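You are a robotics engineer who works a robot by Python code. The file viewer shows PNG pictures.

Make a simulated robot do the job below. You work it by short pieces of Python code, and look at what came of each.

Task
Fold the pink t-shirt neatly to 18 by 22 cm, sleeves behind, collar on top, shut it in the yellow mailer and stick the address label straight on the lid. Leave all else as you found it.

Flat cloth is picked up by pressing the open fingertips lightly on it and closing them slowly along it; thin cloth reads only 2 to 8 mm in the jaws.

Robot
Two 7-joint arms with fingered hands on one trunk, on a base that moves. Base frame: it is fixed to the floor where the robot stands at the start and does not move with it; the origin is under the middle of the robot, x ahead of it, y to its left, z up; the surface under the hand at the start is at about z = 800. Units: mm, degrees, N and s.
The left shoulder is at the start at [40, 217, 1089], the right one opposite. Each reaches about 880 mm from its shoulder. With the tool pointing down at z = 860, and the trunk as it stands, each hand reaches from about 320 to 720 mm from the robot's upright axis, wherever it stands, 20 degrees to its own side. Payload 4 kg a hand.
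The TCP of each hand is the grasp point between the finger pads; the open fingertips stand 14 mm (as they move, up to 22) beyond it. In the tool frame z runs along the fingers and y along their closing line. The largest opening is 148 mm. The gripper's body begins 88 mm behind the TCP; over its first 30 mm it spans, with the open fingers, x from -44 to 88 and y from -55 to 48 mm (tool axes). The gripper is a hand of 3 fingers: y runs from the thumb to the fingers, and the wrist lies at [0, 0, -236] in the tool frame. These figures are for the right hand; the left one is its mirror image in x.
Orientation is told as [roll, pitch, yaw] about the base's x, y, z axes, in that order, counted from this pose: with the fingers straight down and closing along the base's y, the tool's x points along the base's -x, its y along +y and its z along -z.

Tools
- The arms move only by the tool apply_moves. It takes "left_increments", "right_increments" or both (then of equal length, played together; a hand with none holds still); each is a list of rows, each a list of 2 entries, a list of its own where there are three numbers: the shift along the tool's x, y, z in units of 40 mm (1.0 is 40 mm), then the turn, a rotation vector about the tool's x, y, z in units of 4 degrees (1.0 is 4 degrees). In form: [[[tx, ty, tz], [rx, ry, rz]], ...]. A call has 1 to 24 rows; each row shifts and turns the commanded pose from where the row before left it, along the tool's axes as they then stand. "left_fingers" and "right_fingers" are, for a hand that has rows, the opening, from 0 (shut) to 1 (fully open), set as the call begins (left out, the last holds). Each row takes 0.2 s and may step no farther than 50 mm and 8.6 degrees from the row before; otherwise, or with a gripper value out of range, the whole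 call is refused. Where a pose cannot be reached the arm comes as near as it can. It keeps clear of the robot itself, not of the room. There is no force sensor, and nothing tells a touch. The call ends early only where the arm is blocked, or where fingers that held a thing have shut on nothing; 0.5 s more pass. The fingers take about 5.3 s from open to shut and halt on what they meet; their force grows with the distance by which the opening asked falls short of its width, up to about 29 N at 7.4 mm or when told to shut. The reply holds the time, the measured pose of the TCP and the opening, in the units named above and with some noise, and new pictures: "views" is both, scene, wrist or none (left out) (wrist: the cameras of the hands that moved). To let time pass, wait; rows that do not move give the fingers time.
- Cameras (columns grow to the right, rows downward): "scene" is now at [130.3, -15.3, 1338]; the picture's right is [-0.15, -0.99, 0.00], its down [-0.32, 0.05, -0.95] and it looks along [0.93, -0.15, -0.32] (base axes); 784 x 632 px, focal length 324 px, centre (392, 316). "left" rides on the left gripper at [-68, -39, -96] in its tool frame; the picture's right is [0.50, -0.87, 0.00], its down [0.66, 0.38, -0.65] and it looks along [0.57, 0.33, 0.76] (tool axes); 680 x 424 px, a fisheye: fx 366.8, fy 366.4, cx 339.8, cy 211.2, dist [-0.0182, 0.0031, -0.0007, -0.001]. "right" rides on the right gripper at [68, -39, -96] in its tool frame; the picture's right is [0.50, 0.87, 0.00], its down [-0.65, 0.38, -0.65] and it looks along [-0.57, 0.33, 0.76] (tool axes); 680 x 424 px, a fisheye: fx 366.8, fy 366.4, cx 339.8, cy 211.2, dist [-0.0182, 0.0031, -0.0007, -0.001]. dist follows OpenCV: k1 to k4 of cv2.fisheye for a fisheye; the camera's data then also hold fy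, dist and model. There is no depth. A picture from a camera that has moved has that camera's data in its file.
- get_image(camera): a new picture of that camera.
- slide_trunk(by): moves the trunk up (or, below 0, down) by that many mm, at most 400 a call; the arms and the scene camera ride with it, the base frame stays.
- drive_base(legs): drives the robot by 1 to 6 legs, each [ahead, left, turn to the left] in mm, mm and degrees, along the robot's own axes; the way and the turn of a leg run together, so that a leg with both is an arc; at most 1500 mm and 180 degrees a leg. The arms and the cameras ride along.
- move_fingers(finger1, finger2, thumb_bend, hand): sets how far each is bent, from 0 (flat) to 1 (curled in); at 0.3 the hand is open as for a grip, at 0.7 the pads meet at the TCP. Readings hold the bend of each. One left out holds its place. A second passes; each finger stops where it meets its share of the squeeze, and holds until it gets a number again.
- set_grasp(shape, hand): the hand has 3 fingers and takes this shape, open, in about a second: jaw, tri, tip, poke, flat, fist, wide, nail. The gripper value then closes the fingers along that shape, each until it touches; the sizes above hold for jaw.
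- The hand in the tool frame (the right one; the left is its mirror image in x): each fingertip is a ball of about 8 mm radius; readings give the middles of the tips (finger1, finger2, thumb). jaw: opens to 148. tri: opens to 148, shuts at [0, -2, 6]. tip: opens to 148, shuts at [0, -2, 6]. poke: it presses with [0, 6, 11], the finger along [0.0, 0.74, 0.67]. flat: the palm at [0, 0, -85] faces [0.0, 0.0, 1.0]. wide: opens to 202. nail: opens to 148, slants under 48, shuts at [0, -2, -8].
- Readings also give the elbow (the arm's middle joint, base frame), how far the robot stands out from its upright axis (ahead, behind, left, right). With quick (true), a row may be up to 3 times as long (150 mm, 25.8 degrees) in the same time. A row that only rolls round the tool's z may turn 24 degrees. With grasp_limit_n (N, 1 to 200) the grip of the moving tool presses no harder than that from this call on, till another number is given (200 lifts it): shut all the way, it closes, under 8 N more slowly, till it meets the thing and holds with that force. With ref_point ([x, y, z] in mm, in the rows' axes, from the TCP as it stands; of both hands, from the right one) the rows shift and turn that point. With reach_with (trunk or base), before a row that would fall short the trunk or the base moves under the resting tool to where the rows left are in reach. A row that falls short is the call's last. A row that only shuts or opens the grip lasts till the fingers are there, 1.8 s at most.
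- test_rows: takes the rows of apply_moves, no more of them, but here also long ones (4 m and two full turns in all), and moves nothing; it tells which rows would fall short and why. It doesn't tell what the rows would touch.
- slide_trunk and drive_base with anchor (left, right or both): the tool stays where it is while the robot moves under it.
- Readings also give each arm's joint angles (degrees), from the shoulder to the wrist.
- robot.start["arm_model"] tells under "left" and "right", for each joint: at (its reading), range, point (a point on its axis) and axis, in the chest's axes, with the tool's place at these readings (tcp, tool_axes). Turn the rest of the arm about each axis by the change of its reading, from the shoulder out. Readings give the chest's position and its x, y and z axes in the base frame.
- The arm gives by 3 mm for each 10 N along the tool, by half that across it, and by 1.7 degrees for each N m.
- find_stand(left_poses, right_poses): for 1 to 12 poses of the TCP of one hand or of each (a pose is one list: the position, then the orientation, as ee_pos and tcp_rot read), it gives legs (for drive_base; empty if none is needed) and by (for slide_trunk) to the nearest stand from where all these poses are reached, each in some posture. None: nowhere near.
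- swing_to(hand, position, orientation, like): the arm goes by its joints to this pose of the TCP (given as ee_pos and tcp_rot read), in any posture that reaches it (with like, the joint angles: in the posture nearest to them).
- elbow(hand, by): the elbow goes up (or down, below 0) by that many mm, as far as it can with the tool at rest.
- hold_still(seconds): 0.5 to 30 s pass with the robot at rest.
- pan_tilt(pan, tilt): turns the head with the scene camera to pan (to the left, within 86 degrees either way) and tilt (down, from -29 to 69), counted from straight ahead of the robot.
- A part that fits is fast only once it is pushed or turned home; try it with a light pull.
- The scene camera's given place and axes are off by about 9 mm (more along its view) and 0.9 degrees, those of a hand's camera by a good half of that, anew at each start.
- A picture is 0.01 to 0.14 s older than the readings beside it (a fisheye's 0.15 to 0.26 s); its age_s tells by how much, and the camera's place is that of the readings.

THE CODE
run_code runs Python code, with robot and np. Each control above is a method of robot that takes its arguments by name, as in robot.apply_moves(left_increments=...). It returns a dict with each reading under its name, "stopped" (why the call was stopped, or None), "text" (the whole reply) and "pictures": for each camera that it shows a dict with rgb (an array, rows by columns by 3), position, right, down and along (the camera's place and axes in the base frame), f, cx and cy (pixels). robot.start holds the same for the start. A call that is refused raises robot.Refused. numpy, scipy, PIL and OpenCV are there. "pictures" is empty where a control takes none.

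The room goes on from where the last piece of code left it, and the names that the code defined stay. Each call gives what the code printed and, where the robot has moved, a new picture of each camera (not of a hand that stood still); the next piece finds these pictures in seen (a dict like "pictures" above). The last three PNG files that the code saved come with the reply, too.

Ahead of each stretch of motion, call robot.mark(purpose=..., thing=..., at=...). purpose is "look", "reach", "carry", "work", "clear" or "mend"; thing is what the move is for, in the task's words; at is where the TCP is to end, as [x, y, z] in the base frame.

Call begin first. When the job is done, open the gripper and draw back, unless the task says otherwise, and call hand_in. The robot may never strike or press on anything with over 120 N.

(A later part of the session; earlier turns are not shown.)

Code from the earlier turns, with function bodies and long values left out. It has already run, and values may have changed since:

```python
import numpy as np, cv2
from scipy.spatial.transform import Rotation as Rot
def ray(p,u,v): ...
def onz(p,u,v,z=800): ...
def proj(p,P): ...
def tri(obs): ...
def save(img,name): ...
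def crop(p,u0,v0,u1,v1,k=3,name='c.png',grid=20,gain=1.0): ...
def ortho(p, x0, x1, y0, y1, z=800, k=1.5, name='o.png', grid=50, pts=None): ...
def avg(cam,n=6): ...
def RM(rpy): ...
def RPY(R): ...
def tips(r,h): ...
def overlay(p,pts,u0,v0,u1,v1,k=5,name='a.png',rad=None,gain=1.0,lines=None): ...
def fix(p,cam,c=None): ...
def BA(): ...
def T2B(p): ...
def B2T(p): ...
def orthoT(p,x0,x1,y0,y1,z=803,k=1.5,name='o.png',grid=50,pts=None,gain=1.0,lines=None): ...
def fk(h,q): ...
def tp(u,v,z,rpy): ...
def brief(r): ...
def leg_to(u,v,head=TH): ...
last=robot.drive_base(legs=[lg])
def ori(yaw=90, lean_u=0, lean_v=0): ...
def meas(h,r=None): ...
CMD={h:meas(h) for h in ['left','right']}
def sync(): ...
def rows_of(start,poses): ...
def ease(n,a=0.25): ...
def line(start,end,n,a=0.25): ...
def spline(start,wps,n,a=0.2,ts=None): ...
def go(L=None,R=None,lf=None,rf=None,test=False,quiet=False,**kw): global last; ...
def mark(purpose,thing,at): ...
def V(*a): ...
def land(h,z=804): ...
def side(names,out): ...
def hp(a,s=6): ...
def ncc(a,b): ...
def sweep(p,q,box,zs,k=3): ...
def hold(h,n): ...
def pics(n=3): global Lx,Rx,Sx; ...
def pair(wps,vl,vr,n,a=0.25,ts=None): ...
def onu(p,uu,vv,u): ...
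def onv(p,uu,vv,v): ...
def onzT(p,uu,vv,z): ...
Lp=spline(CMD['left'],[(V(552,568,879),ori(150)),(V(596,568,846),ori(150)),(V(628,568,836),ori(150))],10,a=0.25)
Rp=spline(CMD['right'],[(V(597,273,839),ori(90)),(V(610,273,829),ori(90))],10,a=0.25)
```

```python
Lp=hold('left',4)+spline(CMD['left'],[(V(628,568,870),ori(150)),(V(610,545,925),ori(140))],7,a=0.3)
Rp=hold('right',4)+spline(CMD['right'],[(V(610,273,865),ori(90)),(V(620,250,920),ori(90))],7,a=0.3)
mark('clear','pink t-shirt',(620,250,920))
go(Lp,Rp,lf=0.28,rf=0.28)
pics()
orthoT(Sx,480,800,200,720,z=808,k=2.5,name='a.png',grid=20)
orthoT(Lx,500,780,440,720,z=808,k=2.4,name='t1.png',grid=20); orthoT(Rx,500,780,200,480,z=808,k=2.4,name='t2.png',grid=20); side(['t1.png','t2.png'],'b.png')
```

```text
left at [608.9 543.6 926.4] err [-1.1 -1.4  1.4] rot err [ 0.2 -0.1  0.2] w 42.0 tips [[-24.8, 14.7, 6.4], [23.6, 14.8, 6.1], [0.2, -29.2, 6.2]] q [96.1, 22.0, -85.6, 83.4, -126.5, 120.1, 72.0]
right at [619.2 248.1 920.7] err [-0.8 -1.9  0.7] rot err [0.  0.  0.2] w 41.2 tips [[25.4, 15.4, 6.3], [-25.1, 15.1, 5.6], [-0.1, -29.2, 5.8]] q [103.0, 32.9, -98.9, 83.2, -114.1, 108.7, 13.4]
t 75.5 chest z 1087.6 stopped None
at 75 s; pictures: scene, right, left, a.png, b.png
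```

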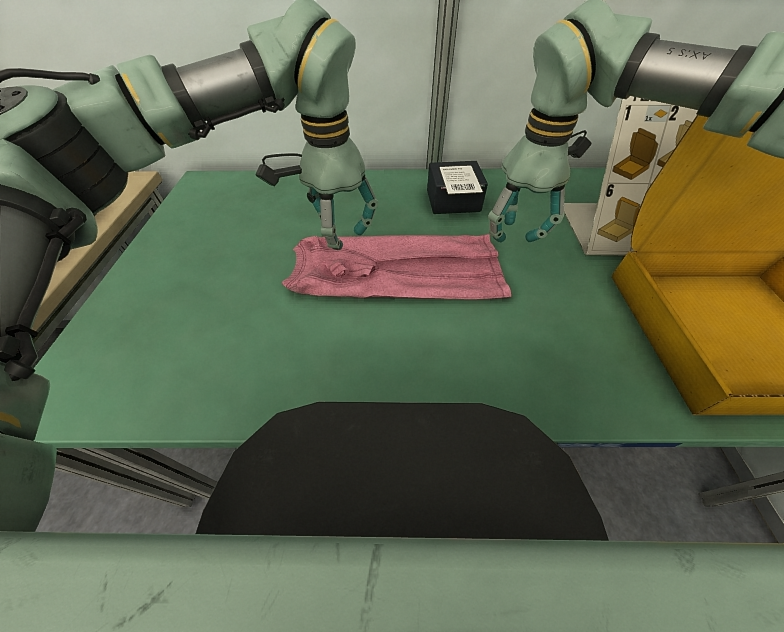

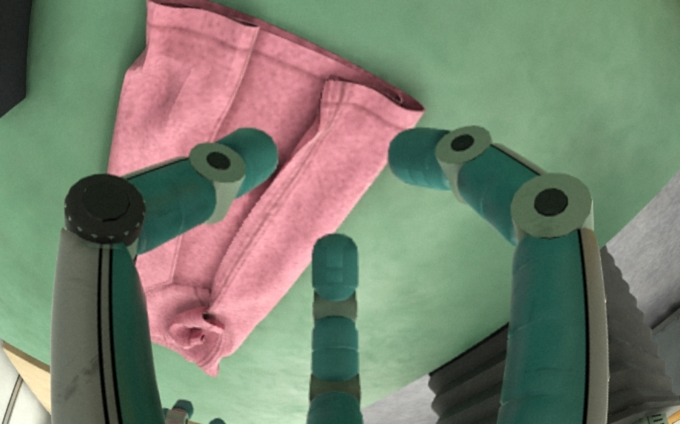

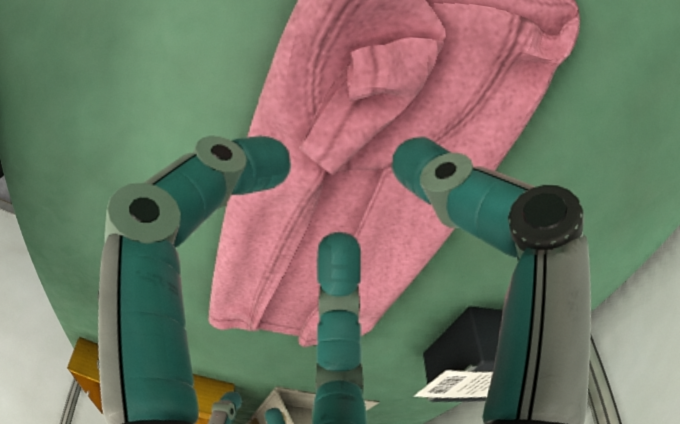

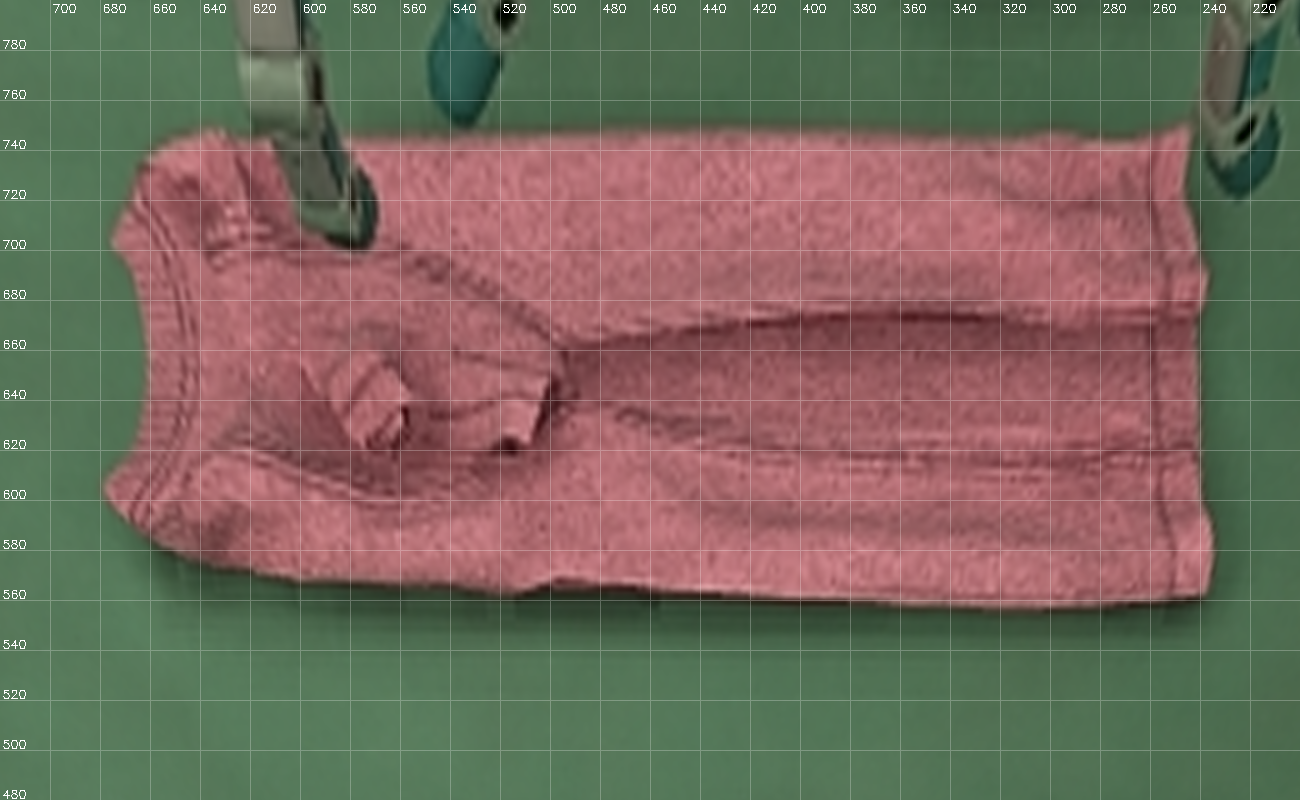

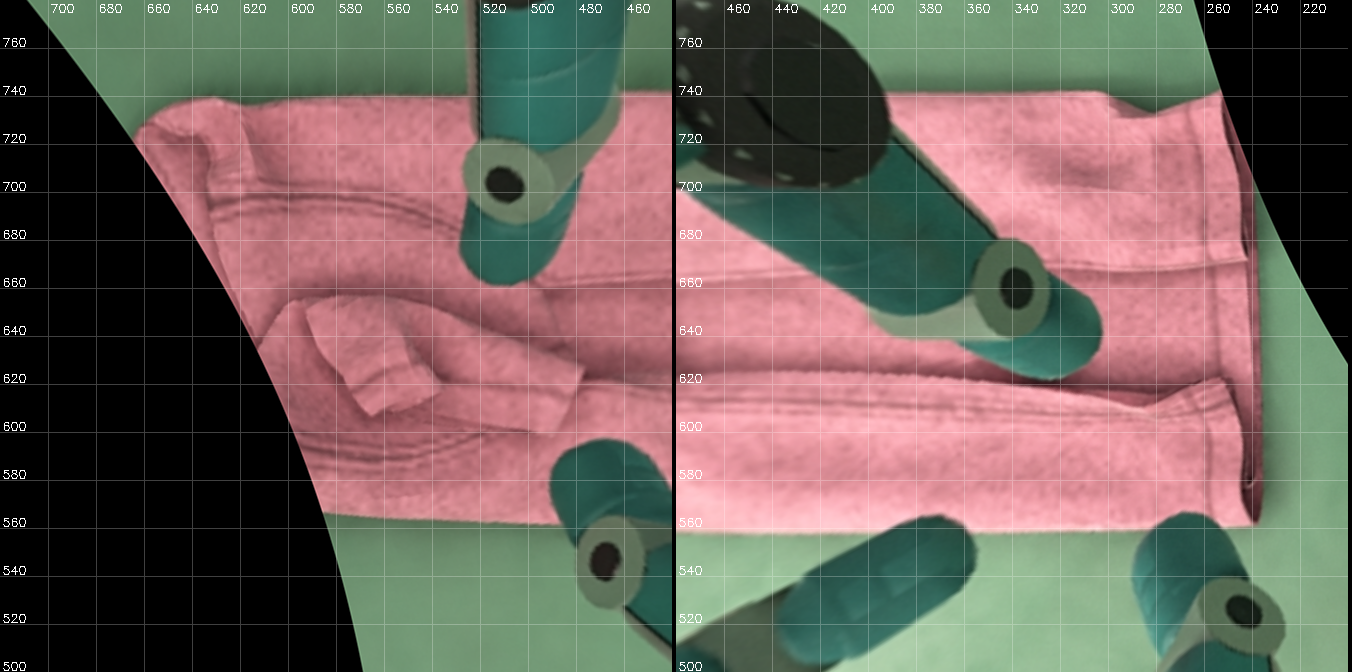

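```python
def tri2(*a):
    # (picture, u, v as read off an ortho view at height z)
    obs=[]
    for p,u,v,z in a: obs.append((p,*proj(p,T2B([u,v,z]))[0]))
    X,e=tri(obs); return B2T(X),e
print('tip',tri2((Sx,621,573,808),(Lx,607,566,808)))
print('corner a',tri2((Sx,650,501,808),(Lx,627,477,808)))
print('corner b',tri2((Sx,621,510,808),(Lx,600,491,808)))
def heightmap(p,q,box,zs=np.arange(798,850,1.0),k=1.5,win=21):
    sc=[]
    for z in zs:
        a=hp(orthoT(p,*box,z=z,k=k,name=None,grid=0),4); b=hp(orthoT(q,*box,z=z,k=k,name=None,grid=0),4)
        f=lambda x:cv2.GaussianBlur(x,(0,0),win/3)
        sc.append(f(a*b)/np.sqrt(f(a*a)*f(b*b)+1e-6))
    sc=np.array(sc); return zs[sc.argmax(0)],sc.max(0)
def showH(H,C,box,k=1.5,step=15,th=0.45):
    x0,x1,y0,y1=box
    ys=list(range(y1-step//2,y0,-step)); print('     ',' '.join('%3d'%y for y in ys))
    for x in range(x1-step//2,x0,-step):
        print('%4d:'%x,' '.join(('%3d'%(H[int((x1-x)*k),int((y1-y)*k)]-800) if C[int((x1-x)*k),int((y1-y)*k)]>th else '  .') for y in ys))
pics(8)
box=(550,750,230,690)
H,C=heightmap(Sx,Lx,box); showH(H,C,box,th=0.4)
H,C=heightmap(Sx,Rx,box); showH(H,C,box,th=0.4)
crop(Lx,250,0,590,220,k=4,name='a.png'); crop(Rx,130,240,290,390,k=6,name='b.png')
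```

```text
tip (array([605.2, 569.5, 823.3]), [0.5, 0.5])
corner a (array([619.8, 497.6, 837.2]), [1.0, 1.0])
corner b (array([597.1, 506.6, 832.5]), [0.8, 0.8])
      683 668 653 638 623 608 593 578 563 548 533 518 503 488 473 458 443 428 413 398 383 368 353 338 323 308 293 278 263 248 233
 743:   .   .  19  22   .  23   .   .  17  15   .   .   7   .   .  19  20  21  21  20  21  19  18  17  17  17  17   .   .   .  49
 728:   .   .  20  22  27  25   .   .  17  47  47   .   .   .   .  18  20  21  20  20  22  21  20  19  18  24   3   0   .   .  -1
 713:   .  42   .  18   .   .   .   .   .  19  48   .   .   .   .  17  17  17  17  17  19  19  21   .   1  35   .  21  14   .   2
 698:   .   .   .   .  20  18   3   .   .  12   .   .   .   .   .  14  13  13  14  14   .   .  40   .   .   .   .   .  18   .  28
 683:   .   .   .  33  17  18  12  12  11  12   .   .   .   .  13  13  14  14   .  43   .   .   .   .   .   .   .   .  -2   .   .
 668:   .   .   .  42   .   .  12  13  12  12   .   .   .   .  14  15  17  30   .   .   .  21  19  16  38  16   .  19  17   .  20
 653:   .   .   .   .   .   .  -2   .  23   .  26   .  13  12  13  14   7   .   .   .  40  35  20   .   8   7   7   7   7   7   7
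 638:   .   .   .   .  15   .   2   .   .   .  21  24   .   .   .   8   7  37  35   .   .   7   8   8   7   7   8   8   7   7   8
 623:   .   .   .   .   .   .   .  12  38   .  24  11   .   .   .  48   .   .  16   .  -1  15  16  18  20  21  -1   .   8   .   .
 608:   .   .   .   .   .   .   .   .   .   .  25  49  36   .  27  24  20  18  16  16  15  15  16  17  15  21   .  28   .   .  15
 593:   .   .   .   .   .   .   .  28  17  11  45  21   .  23   .   .  19  16  14  13  13  14  14  13  13  12  12  15  13  15  17
 578:   .   .   .   .   .   .   .   .  23   .  24  25   .   .   .   .   .  20  20  19   .  18  18  18  18  17  17  15  16  21  22
 563:   .   .   .   .   .   .   .  10  11  11  10   9  12   .   .   .   3  13  12  11  11  10   8   8   7   7   7   8   9  10   .
      683 668 653 638 623 608 593 578 563 548 533 518 503 488 473 458 443 428 413 398 383 368 353 338 323 308 293 278 263 248 233
 743:   .   .  11  16   .  17   .   .  14  15   .  16  17  17  31   .   .   .   .   .   .  15  13  13  12  14  16  19  18  45   .
 728:  32   .  49   .   .  46  46   .   .   .  18   .  11  17   .  31   .   .   .   .   .  18  14  49  15  14   .  21  18  18   .
 713:  23   .   .  32  36  32   .   .  30  30   .  30  30  29  31   .   .   .   .   .  40   .   .  19  18   .   .  19  12  12   6
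 698:   .   .   .   .   .  15   .  13   .   .   .   .   .   .   .   .   .   .  44  47   .  49  12  39  22  21  47  48  13  13   4
 683:   .   .   .   .  31   .   .   .   .  11   .   .  10  10  11   .   .   .   .   .   .   .   .   .  41   .  19  17  17  32  17
 668:   .   .   .   .   .   .   .  36   .   .  11  11  10  10   .  13  15  15   .   .   .   .   .   0   .  11  10  17  16  10   4
 653:   .   .   .   .   .  36   .   .  24   .   .   .   .  10  12   5   5   5  -1   .  10  27  39   .   .  -1   5   5   5  33   9
 638:   .   6   4   .   .   .   .   .   .   .  20  21  31   .   .  32   .   6  42  43  17  45  45  44   .   .   .   5   5   6   8
 623:   8   9   .   .   .  47   .   .  36  48   .  11  47   .  45   .  19   .  14   3   2   3  14  45  17  18  44   .   .   .   8
 608:   8   .   .   .   1   .   6  24   .   .   .  18  36  24  26  22  18  16  14  14  13  14  14  28  27   .   .  12   .  14  14
 593:   .   .  33   .  35  30   .   .  17  30  45   .  23  21  21  21  16  15  12  12  12  12  12  11  11  10  11  13  11  14  15
 578:  30   .   .   0   .   1   .  32  23   .  44   .  19  19  18   .  20  19  18  19   .   .  34  17   .  16   .  13   .  19  19
 563:   .   .  17  12  11  12  12  13  12  12  11  10  12  15  13  13  12  12  11  10   6   5   8   7   7   7   7   3   3   .   .
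at 75 s; pictures: a.png, b.png
```

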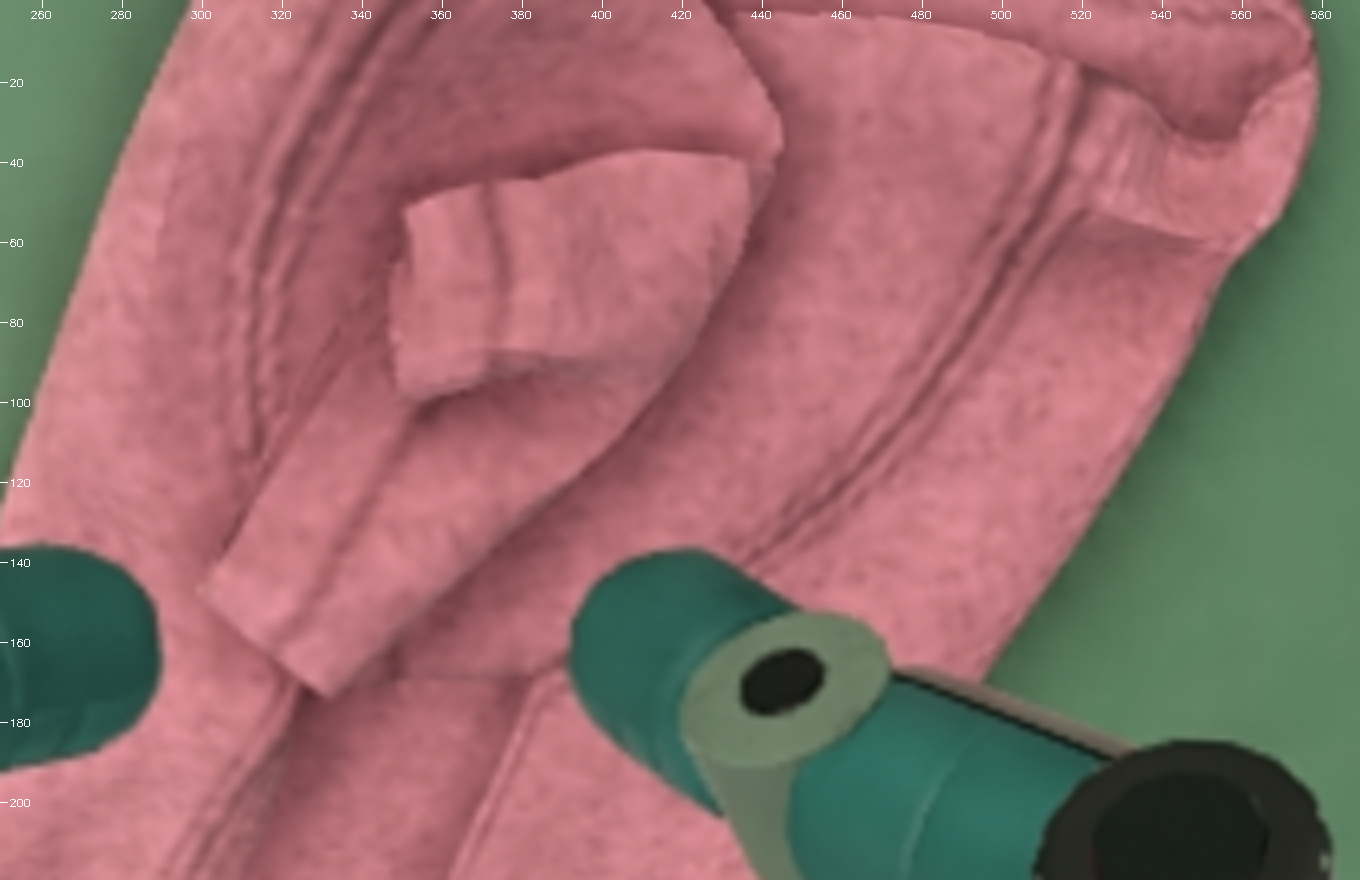

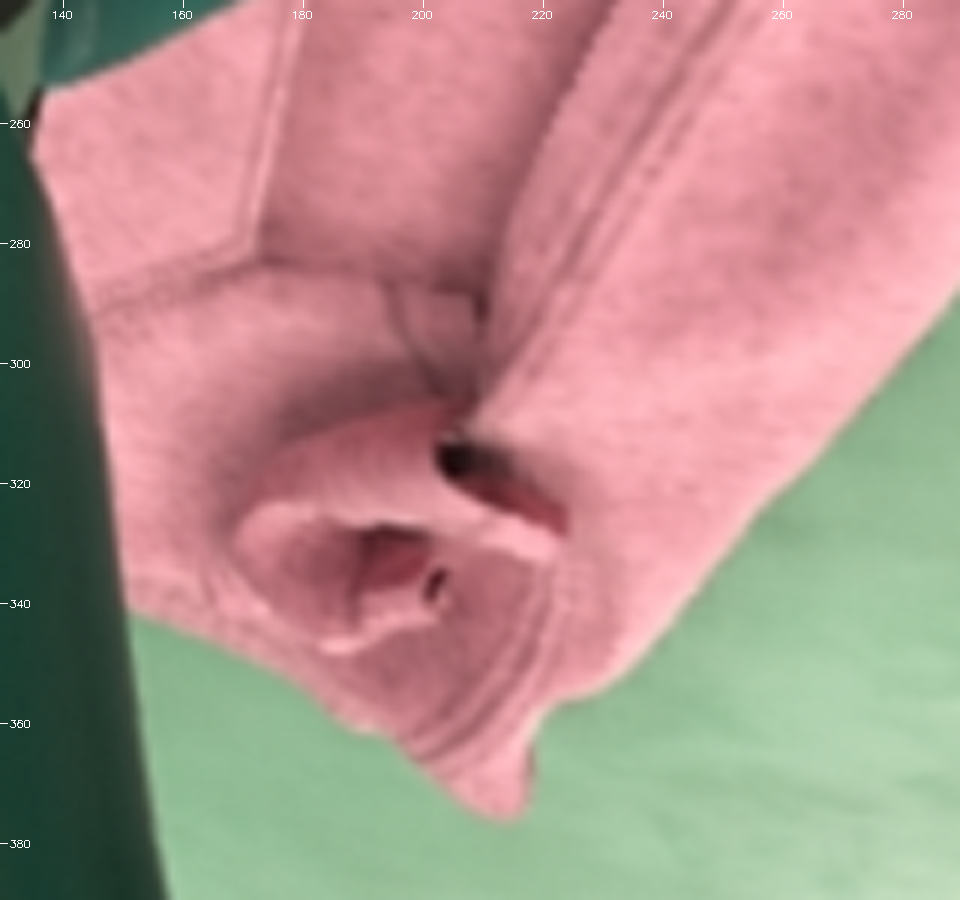

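```python
Lp=spline(CMD['left'],[(V(622,558,870),ori(137)),(V(624,560,821),ori(137))],8,a=0.3)
mark('work','pink t-shirt sleeve',(624,560,821))
go(Lp+[Lp[-1]])
pics()
crop(Sx,270,220,420,310,k=8,name='a.png')
```

```text
left at [623.5 558.2 823.4] err [-0.5 -1.8  2.4] rot err [0.3 0.  0.3] w 42.0 tips [[-24.8, 14.7, 6.4], [23.6, 14.8, 6.1], [0.2, -29.2, 6.2]] q [84.9, 22.9, -86.0, 81.2, -131.5, 111.3, 70.0]
t 77.6 chest z 1087.5 stopped None
at 78 s; pictures: scene, left, a.png
```

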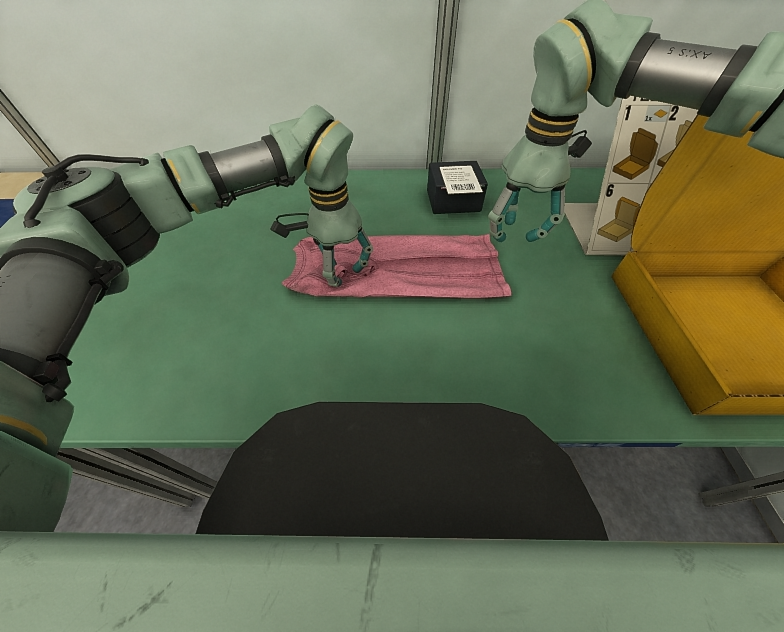

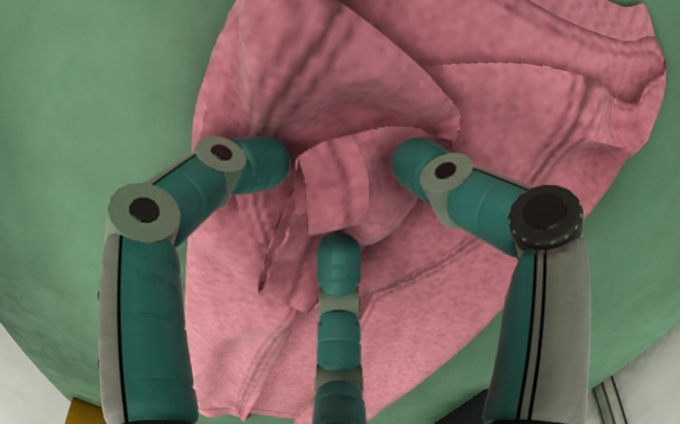

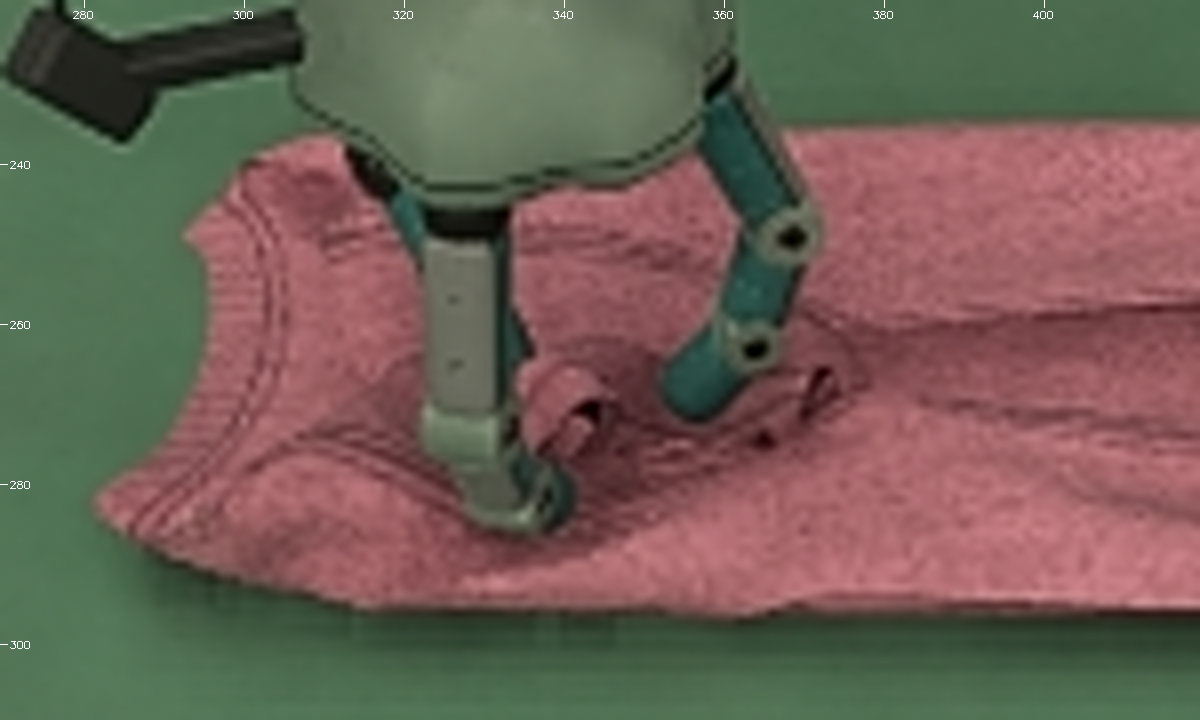

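```python
S_before=Sx
Rp=spline(CMD['right'],[(V(636,335,868),ori(90)),(V(638,345,815.5),ori(90))],9,a=0.3)
mark('reach','pink t-shirt',(638,345,817))
go(None,Rp)
Lp=line(CMD['left'],(V(604,556.5,820.5),ori(137)),4,a=0.4); Rp=line(CMD['right'],(V(618,341.5,815.5),ori(90)),4,a=0.4)
mark('carry','pink t-shirt',(618,341.5,817))
go(Lp,Rp)
pics()
orthoT(Sx,480,800,200,720,z=808,k=2.5,name='a.png',grid=20)
```

```text
right at [637.  343.6 817.9] err [-1.  -1.4  2.4] rot err [-0.1 -0.   0.2] w 41.4 tips [[25.4, 15.4, 6.3], [-25.1, 15.1, 5.6], [-0.1, -29.2, 5.8]] q [91.1, 19.7, -98.2, 75.1, -117.8, 99.4, 23.6]
t 80.1 chest z 1087.5 stopped None
left at [602.8 555.4 822.8] err [-1.2 -1.1  2.3] rot err [0.2 0.1 0.3] w 40.9 tips [[-24.8, 14.1, 5.2], [24.8, 13.2, 5.6], [0.7, -28.0, 5.8]] q [84.3, 24.4, -85.7, 87.1, -132.1, 112.0, 74.0]
right at [618.1 341.1 817.7] err [ 0.1 -0.4  2.2] rot err [-0.1 -0.1  0.2] w 42.6 tips [[25.1, 14.0, 6.0], [-24.2, 14.1, 6.4], [0.0, -27.9, 4.4]] q [91.1, 22.2, -97.9, 81.6, -118.8, 99.3, 27.7]
t 81.6 chest z 1087.5 stopped None
at 82 s; pictures: scene, right, left, a.png
```

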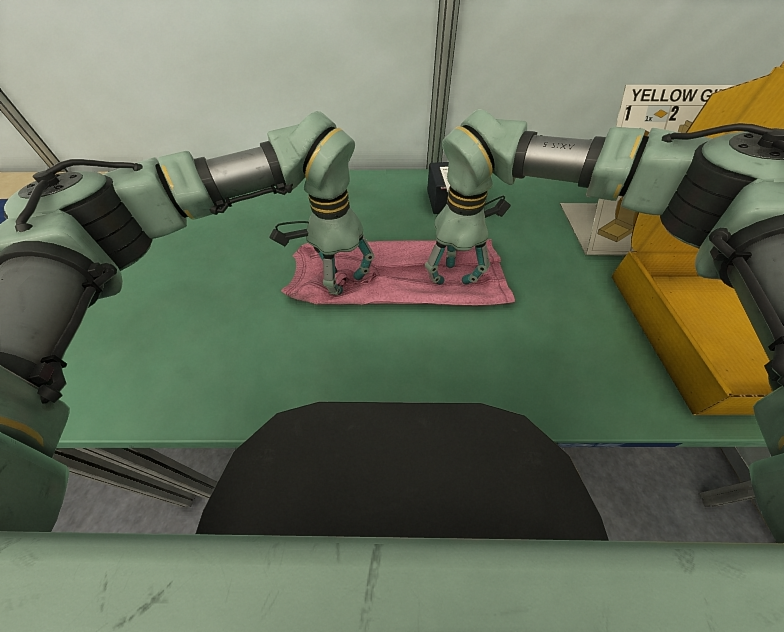

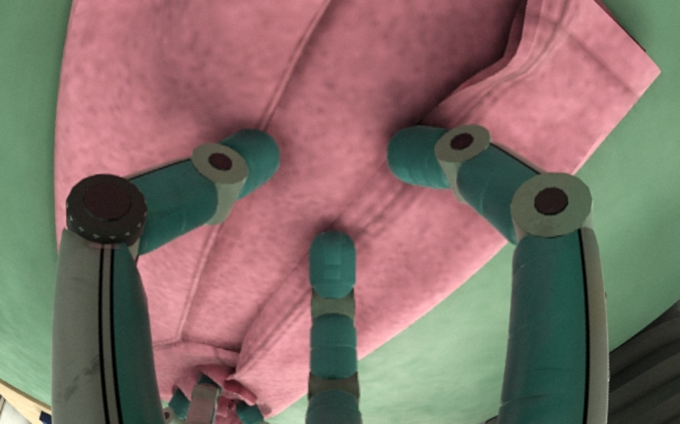

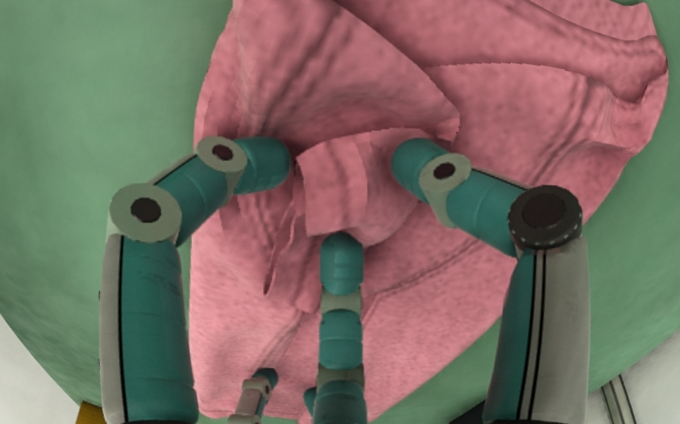

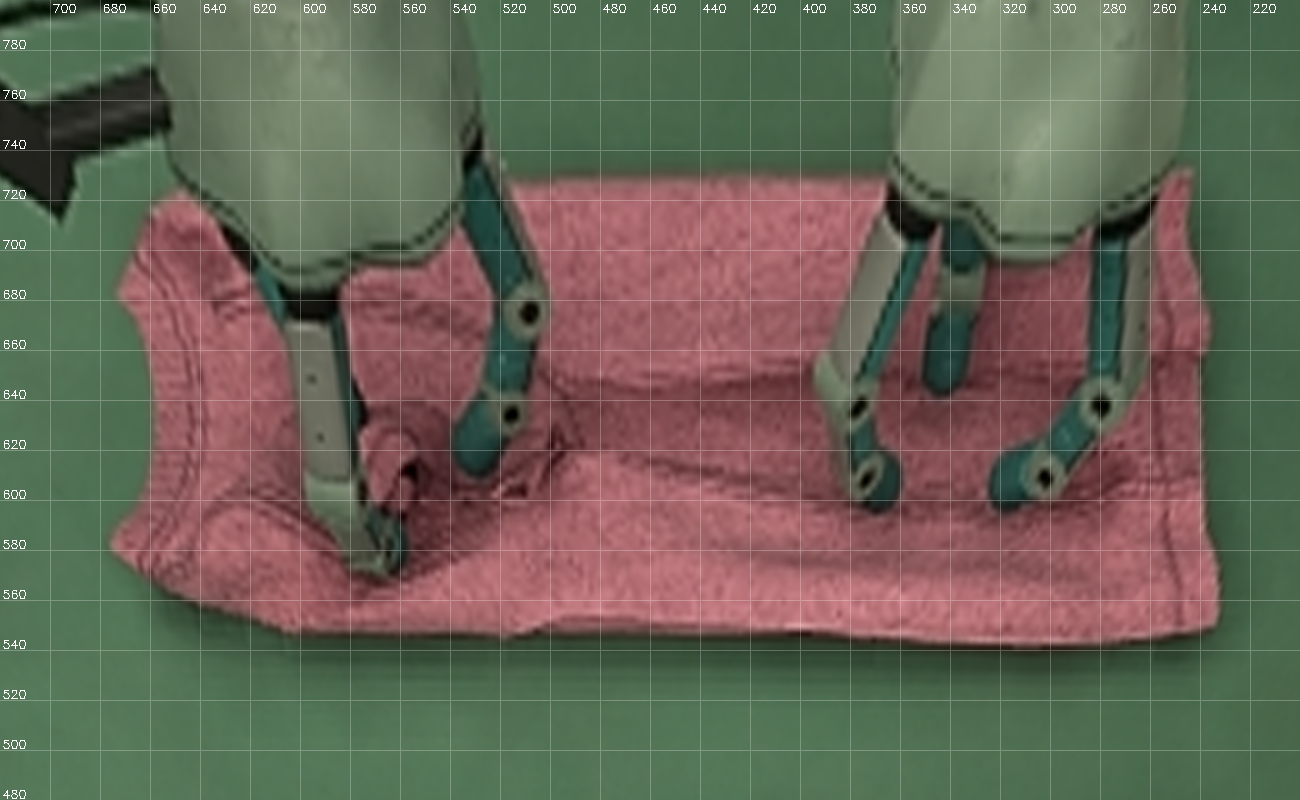

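```python
Lp=line(CMD['left'],(V(440,530,820.3),ori(137)),14,a=0.25); Rp=line(CMD['right'],(V(454,315,815),ori(90)),14,a=0.25)
mark('carry','pink t-shirt',(454,315,817))
go(Lp,Rp)
pics()
orthoT(Sx,320,620,170,700,z=808,k=2.5,name='a.png',grid=20)
```

```text
left at [439.  529.5 822.8] err [-1.  -0.5  2.5] rot err [0.3 0.  0.3] w 41.8 tips [[-24.8, 14.1, 5.2], [24.8, 13.2, 5.6], [0.4, -29.7, 6.3]] q [79.9, 27.2, -83.4, 123.8, -137.2, 119.5, 103.3]
right at [453.7 314.5 817.9] err [-0.3 -0.5  2.9] rot err [-0.1 -0.2  0.3] w 40.5 tips [[25.1, 14.0, 6.0], [-25.1, 13.9, 5.4], [-0.4, -28.6, 6.0]] q [89.9, 36.4, -96.5, 123.8, -125.9, 102.1, 54.8]
t 85.0 chest z 1087.5 stopped None
at 85 s; pictures: scene, right, left, a.png
```

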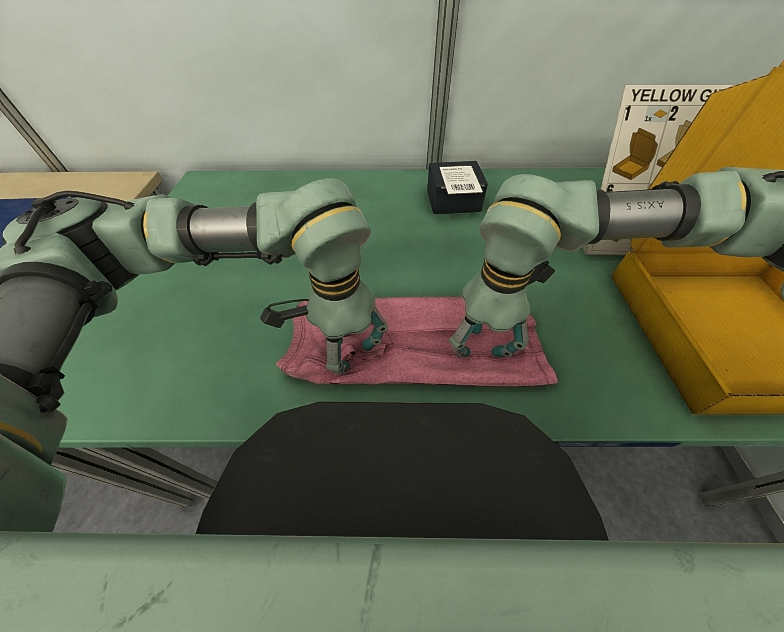

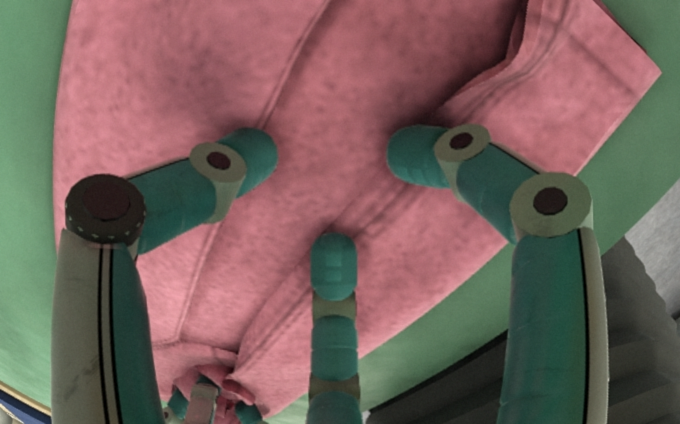

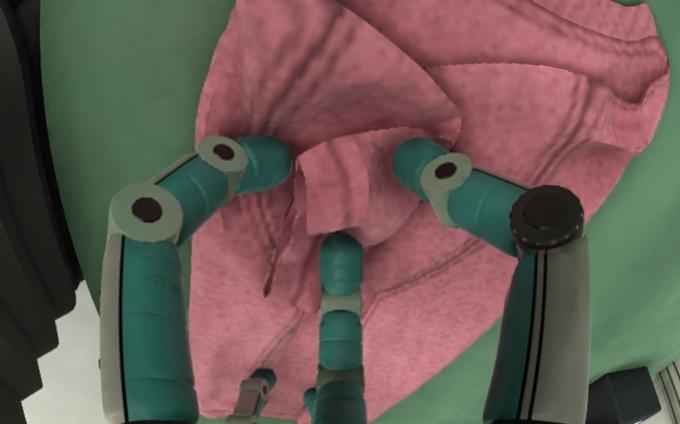

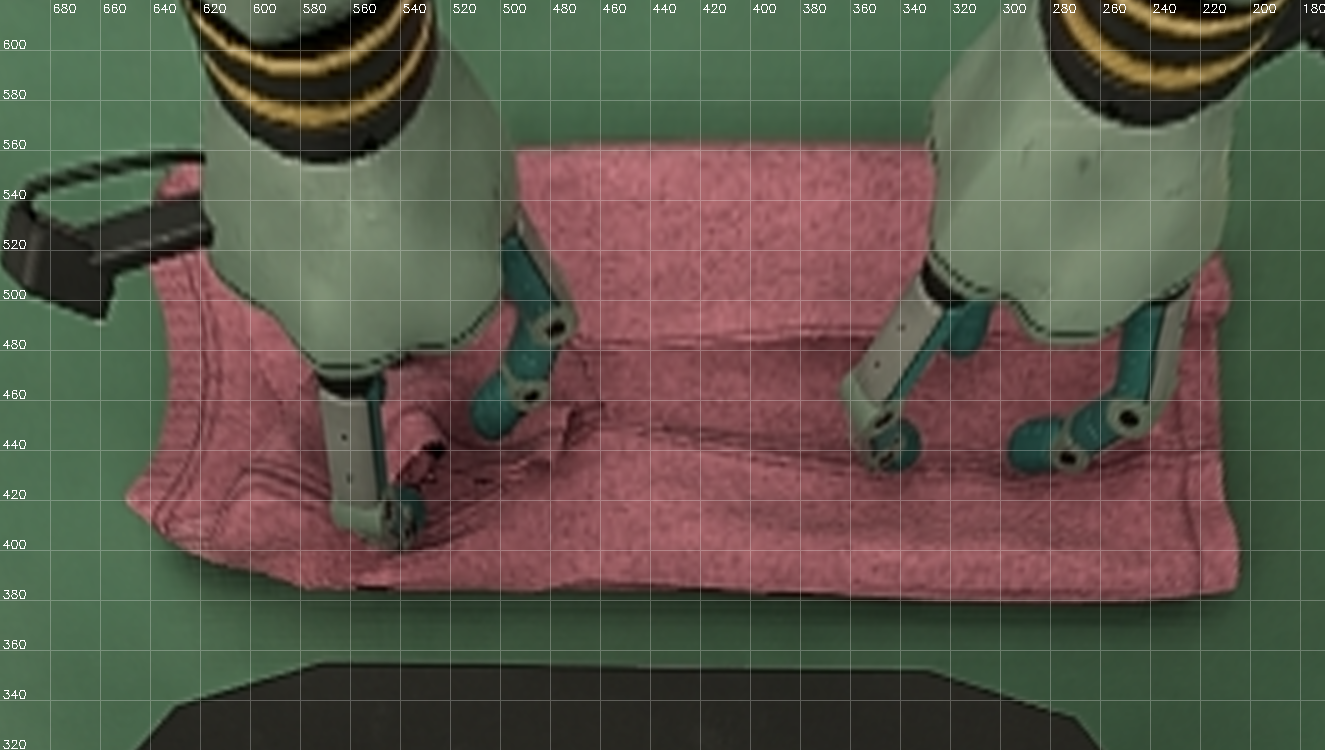

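```python
Lp=spline(CMD['left'],[(V(441,528,858),ori(135)),(V(500,400,885),ori(105)),(V(536,250,868),ori(76)),(V(536,224,845),ori(72))],18,a=0.2)
Rp=spline(CMD['right'],[(V(453,313,852),ori(88)),(V(415,240,866),ori(58)),(V(404,218,845),ori(48))],14,a=0.25); Rp+= [Rp[-1]]*4
t=go(Lp,Rp,test=True)
```

```text
left_increments max step 28.575096445611376 4.723413668694335
right_increments max step 15.116126155078753 4.20422435615788
left hand would fall short: row 17, 18 (row 17: joint 2 at its end (1 is at the shoulder); short by 11.0 mm and 1.0 degrees; no clear posture reaches the last pose from here; it does with the base 0.0 mm ahead and -200.0 to the left; it does with the tool turned by [-13.0, 8.0, 0.0] degrees about the base axes; with reach_with the robot looks for a place from which the rows are in reach)
left fingertips at the last pose, as now bent (base frame): [[577.0, 105.0, 840.0], [549.0, 64.0, 840.0], [599.0, 61.0, 840.0]]
right fingertips at the last pose, as now bent (base frame): [[416.0, 104.0, 840.0], [459.0, 130.0, 840.0], [461.0, 81.0, 840.0]]
at 85 s; pictures: scene
```

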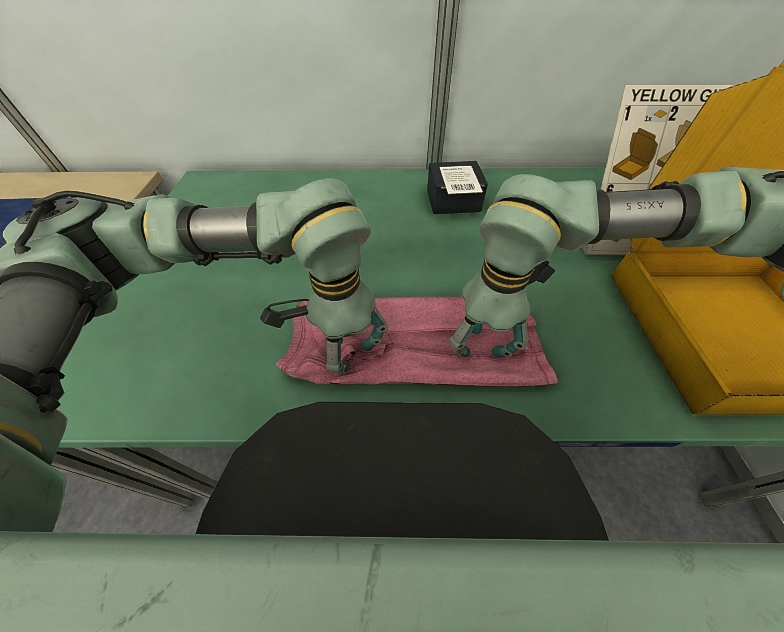

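```python
Lp=spline(CMD['left'],[(V(441,528,858),ori(135)),(V(500,420,882),ori(102)),(V(536,300,858),ori(72))],15,a=0.2)
Rp=spline(CMD['right'],[(V(453,314,850),ori(86)),(V(425,300,862),ori(64)),(V(404,292,858),ori(48))],11,a=0.25); Rp+= [Rp[-1]]*4
t=go(Lp,Rp,test=True)
def drive(legs,**kw):
    global last
    before={h:meas(h) for h in CMD}
    x0,y0,a0=last['robot x, y, heading']
    last=robot.drive_base(legs=legs,**kw); brief(last)
    x1,y1,a1=last['robot x, y, heading']
    Rz=Rot.from_euler('z',a1-a0,degrees=True).as_matrix(); o0=B2T([x0,y0,0]); o1=B2T([x1,y1,0])
    anch=kw.get('anchor')
    for h in CMD:
        if anch in (h,'both'): continue
        CMD[h]=(o1+Rz@(CMD[h][0]-o0),Rz@CMD[h][1])
        print(h,'cmd-meas',CMD[h][0]-meas(h)[0])
    return last
if 'every row is in reach' in t['text']:
    mark('reach','pink t-shirt hem',(404,222,858))
    go(Lp,Rp)
    drive([leg_to(56,384,-15.3)])
    pics()
    orthoT(Sx,320,620,170,700,z=808,k=2.5,name='a.png',grid=20)
    orthoT(Rx,350,600,160,330,z=808,k=3,name='t2.png',grid=20,pts=B2T(land('right'))); orthoT(Lx,350,600,160,330,z=808,k=3,name='t1.png',grid=20,pts=B2T(land('left'))); side(['t1.png','t2.png'],'b.png')
```

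```text
left_increments max step 26.355887467968206 5.537475200559113
right_increments max step 15.049078308842956 5.4235533258331605
every row is in reach
left fingertips at the last pose, as now bent (base frame): [[596.0, 179.0, 853.0], [569.0, 137.0, 853.0], [618.0, 135.0, 853.0]]
right fingertips at the last pose, as now bent (base frame): [[435.0, 175.0, 853.0], [477.0, 202.0, 853.0], [480.0, 152.0, 853.0]]
left at [534.6 297.8 859.3] err [-1.4 -2.2  1.3] rot err [0.2 0.2 0.2] w 41.4 tips [[-25.2, 14.6, 5.7], [25.6, 15.0, 6.1], [-0.3, -27.8, 5.6]] q [93.3, -10.9, -93.1, 68.2, -119.6, 106.4, 28.2]
right at [402.3 290.  858.8] err [-1.7 -2.   0.8] rot err [ 0.2 -0.2  0.3] w 40.7 tips [[24.9, 14.6, 6.1], [-25.1, 13.9, 5.4], [-0.4, -28.6, 6.0]] q [88.6, 41.9, -86.2, 136.1, -126.3, 113.3, 97.8]
t 89.2 chest z 1087.5 stopped None
left [535.  235.8 859.8] [0.1, -0.1, 57.9] w 41.4 q [93.3, -10.9, -93.0, 68.2, -119.6, 106.4, 28.3] elb [ 449.   503.5 1107. ]
right [402.6 226.8 859.3] [0.0, -0.2, 33.9] w 40.7 q [88.7, 41.7, -86.2, 136.0, -126.3, 113.3, 97.9] elb [ 386.6  -51.7 1083. ]
robot [ 55.5 388.5] -15.3 chest z 1087.5 t 91.1 stopped None
left cmd-meas [-0.1  4.2 -1.8]
right cmd-meas [ 0.4  3.8 -1.3]
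at 91 s; pictures: scene, right, left, a.png, b.png
```

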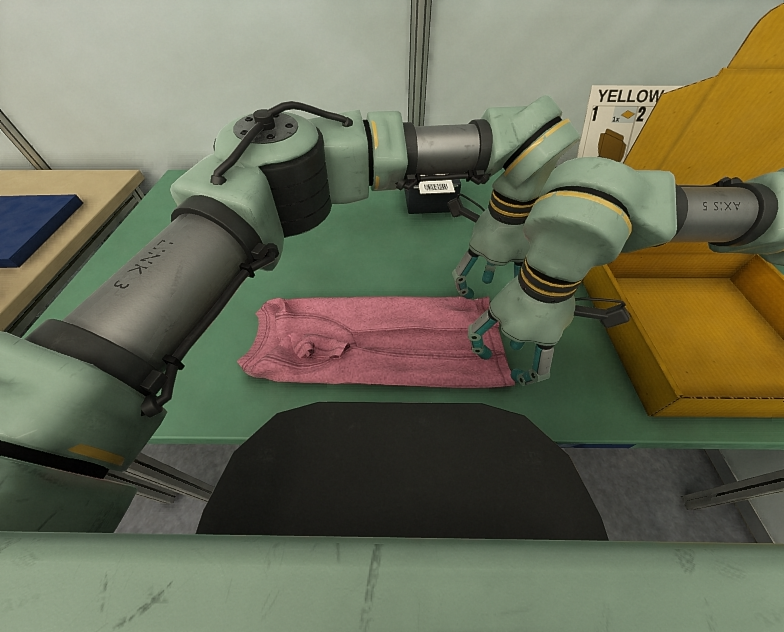

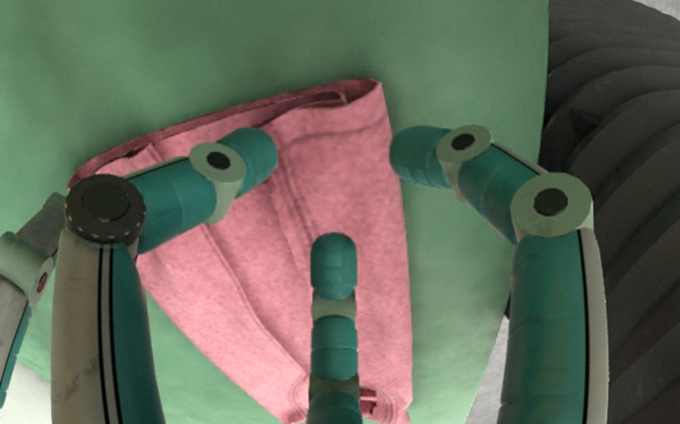

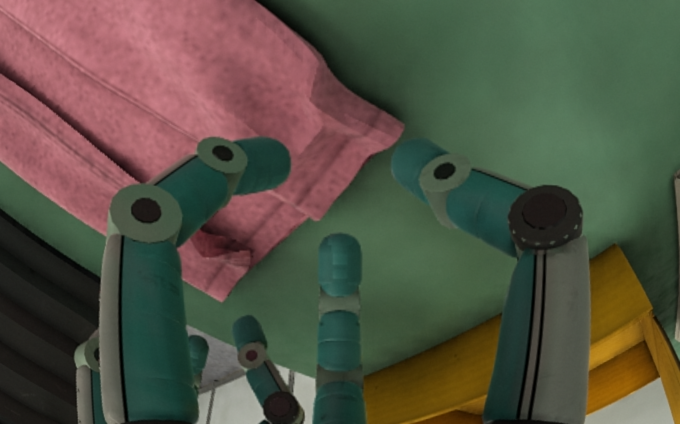

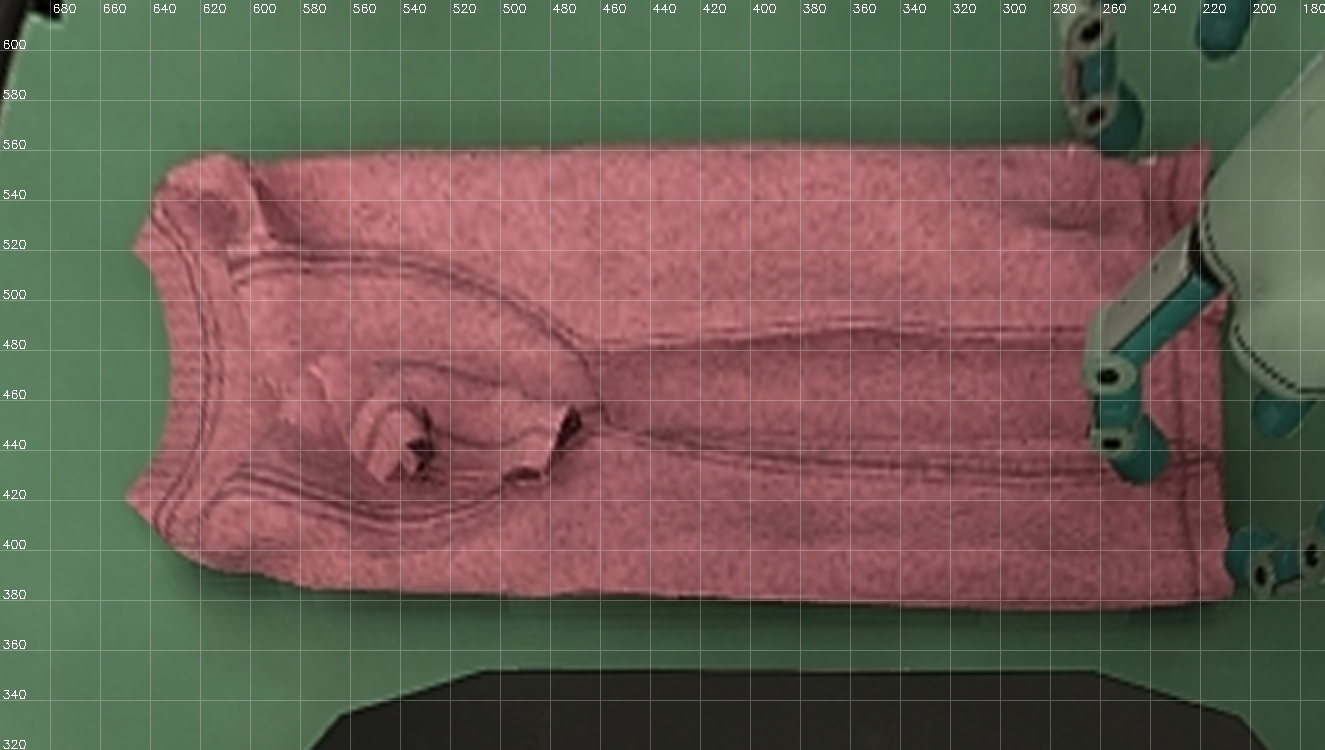

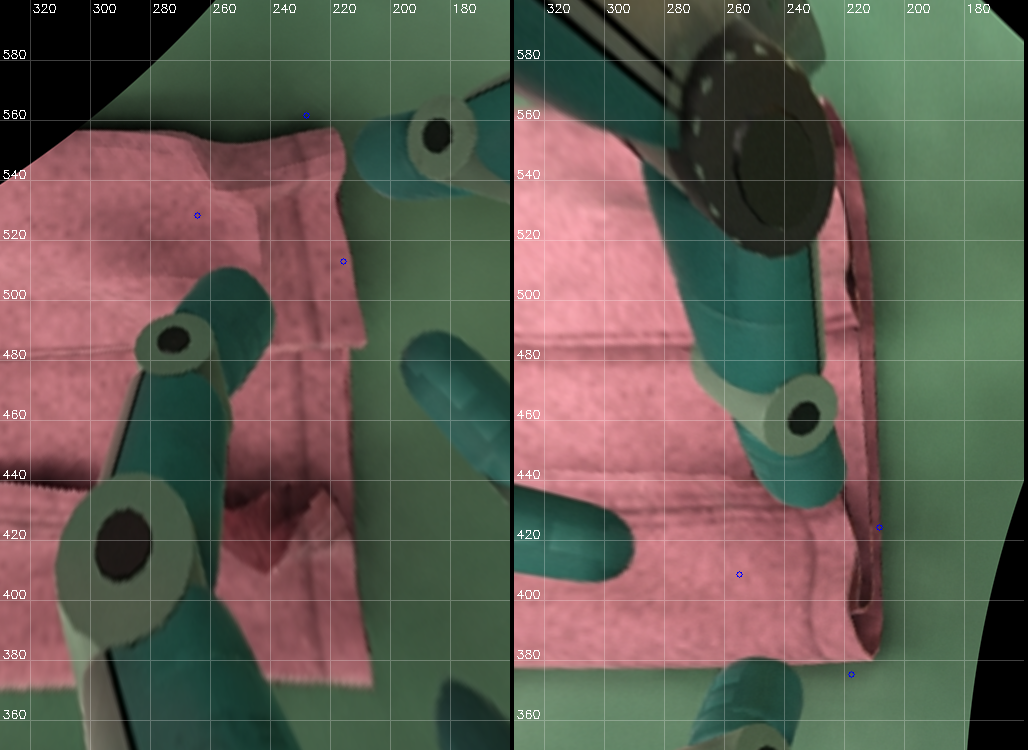

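```python
sync()
oL=ori(72,1,5); oR=ori(48,-1,5)
Lp=spline(CMD['left'],[(V(535,218,835),oL),(V(535,217,814.5),oL)],7,a=0.35)
Rp=spline(CMD['right'],[(V(403,212,835),oR),(V(403,211,814),oR)],7,a=0.35)
t=go(Lp,Rp,test=True)
if 'every row is in reach' in t['text']:
    mark('reach','pink t-shirt hem',(403,211,816))
    go(Lp,Rp)
    pics()
    print(B2T(tips(last,'left')),B2T(tips(last,'right')))
    crop(Lx,170,60,510,330,k=2,name='t1.png');crop(Rx,170,60,510,330,k=2,name='t2.png');side(['t1.png','t2.png'],'a.png')
```

```text
left_increments max step 10.0664503066932 1.4037040219663883
right_increments max step 9.984432351447907 1.433096219100145
every row is in reach
left fingertips at the last pose, as now bent (base frame): [[574.0, 101.0, 811.0], [547.0, 59.0, 806.0], [597.0, 57.0, 808.0]]
right fingertips at the last pose, as now bent (base frame): [[415.0, 98.0, 808.0], [457.0, 124.0, 810.0], [460.0, 75.0, 806.0]]
left at [534.5 215.9 816.6] err [-0.5 -1.1  2.1] rot err [ 0.  -0.  -0.2] w 41.6 tips [[-25.2, 14.6, 5.7], [24.9, 13.9, 5.2], [-0.3, -27.8, 5.6]] q [90.4, -18.3, -98.6, 58.4, -120.9, 105.7, 25.2]
right at [403.7 209.5 816.6] err [ 0.7 -1.5  2.6] rot err [-0.1 -0.5 -0.1] w 41.0 tips [[24.9, 14.6, 6.1], [-25.1, 13.9, 5.4], [0.1, -28.7, 6.5]] q [80.8, 48.4, -86.6, 135.4, -129.4, 105.4, 95.3]
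t 93.0 chest z 1087.6 stopped None
[[528.6 244.8 813.3]
 [513.7 197.1 809.4]
 [561.1 208.  810.8]] [[376.1 201.4 810. ]
 [410.2 237.8 813.6]
 [424.9 190.9 808.3]]
at 93 s; pictures: scene, right, left, a.png
```

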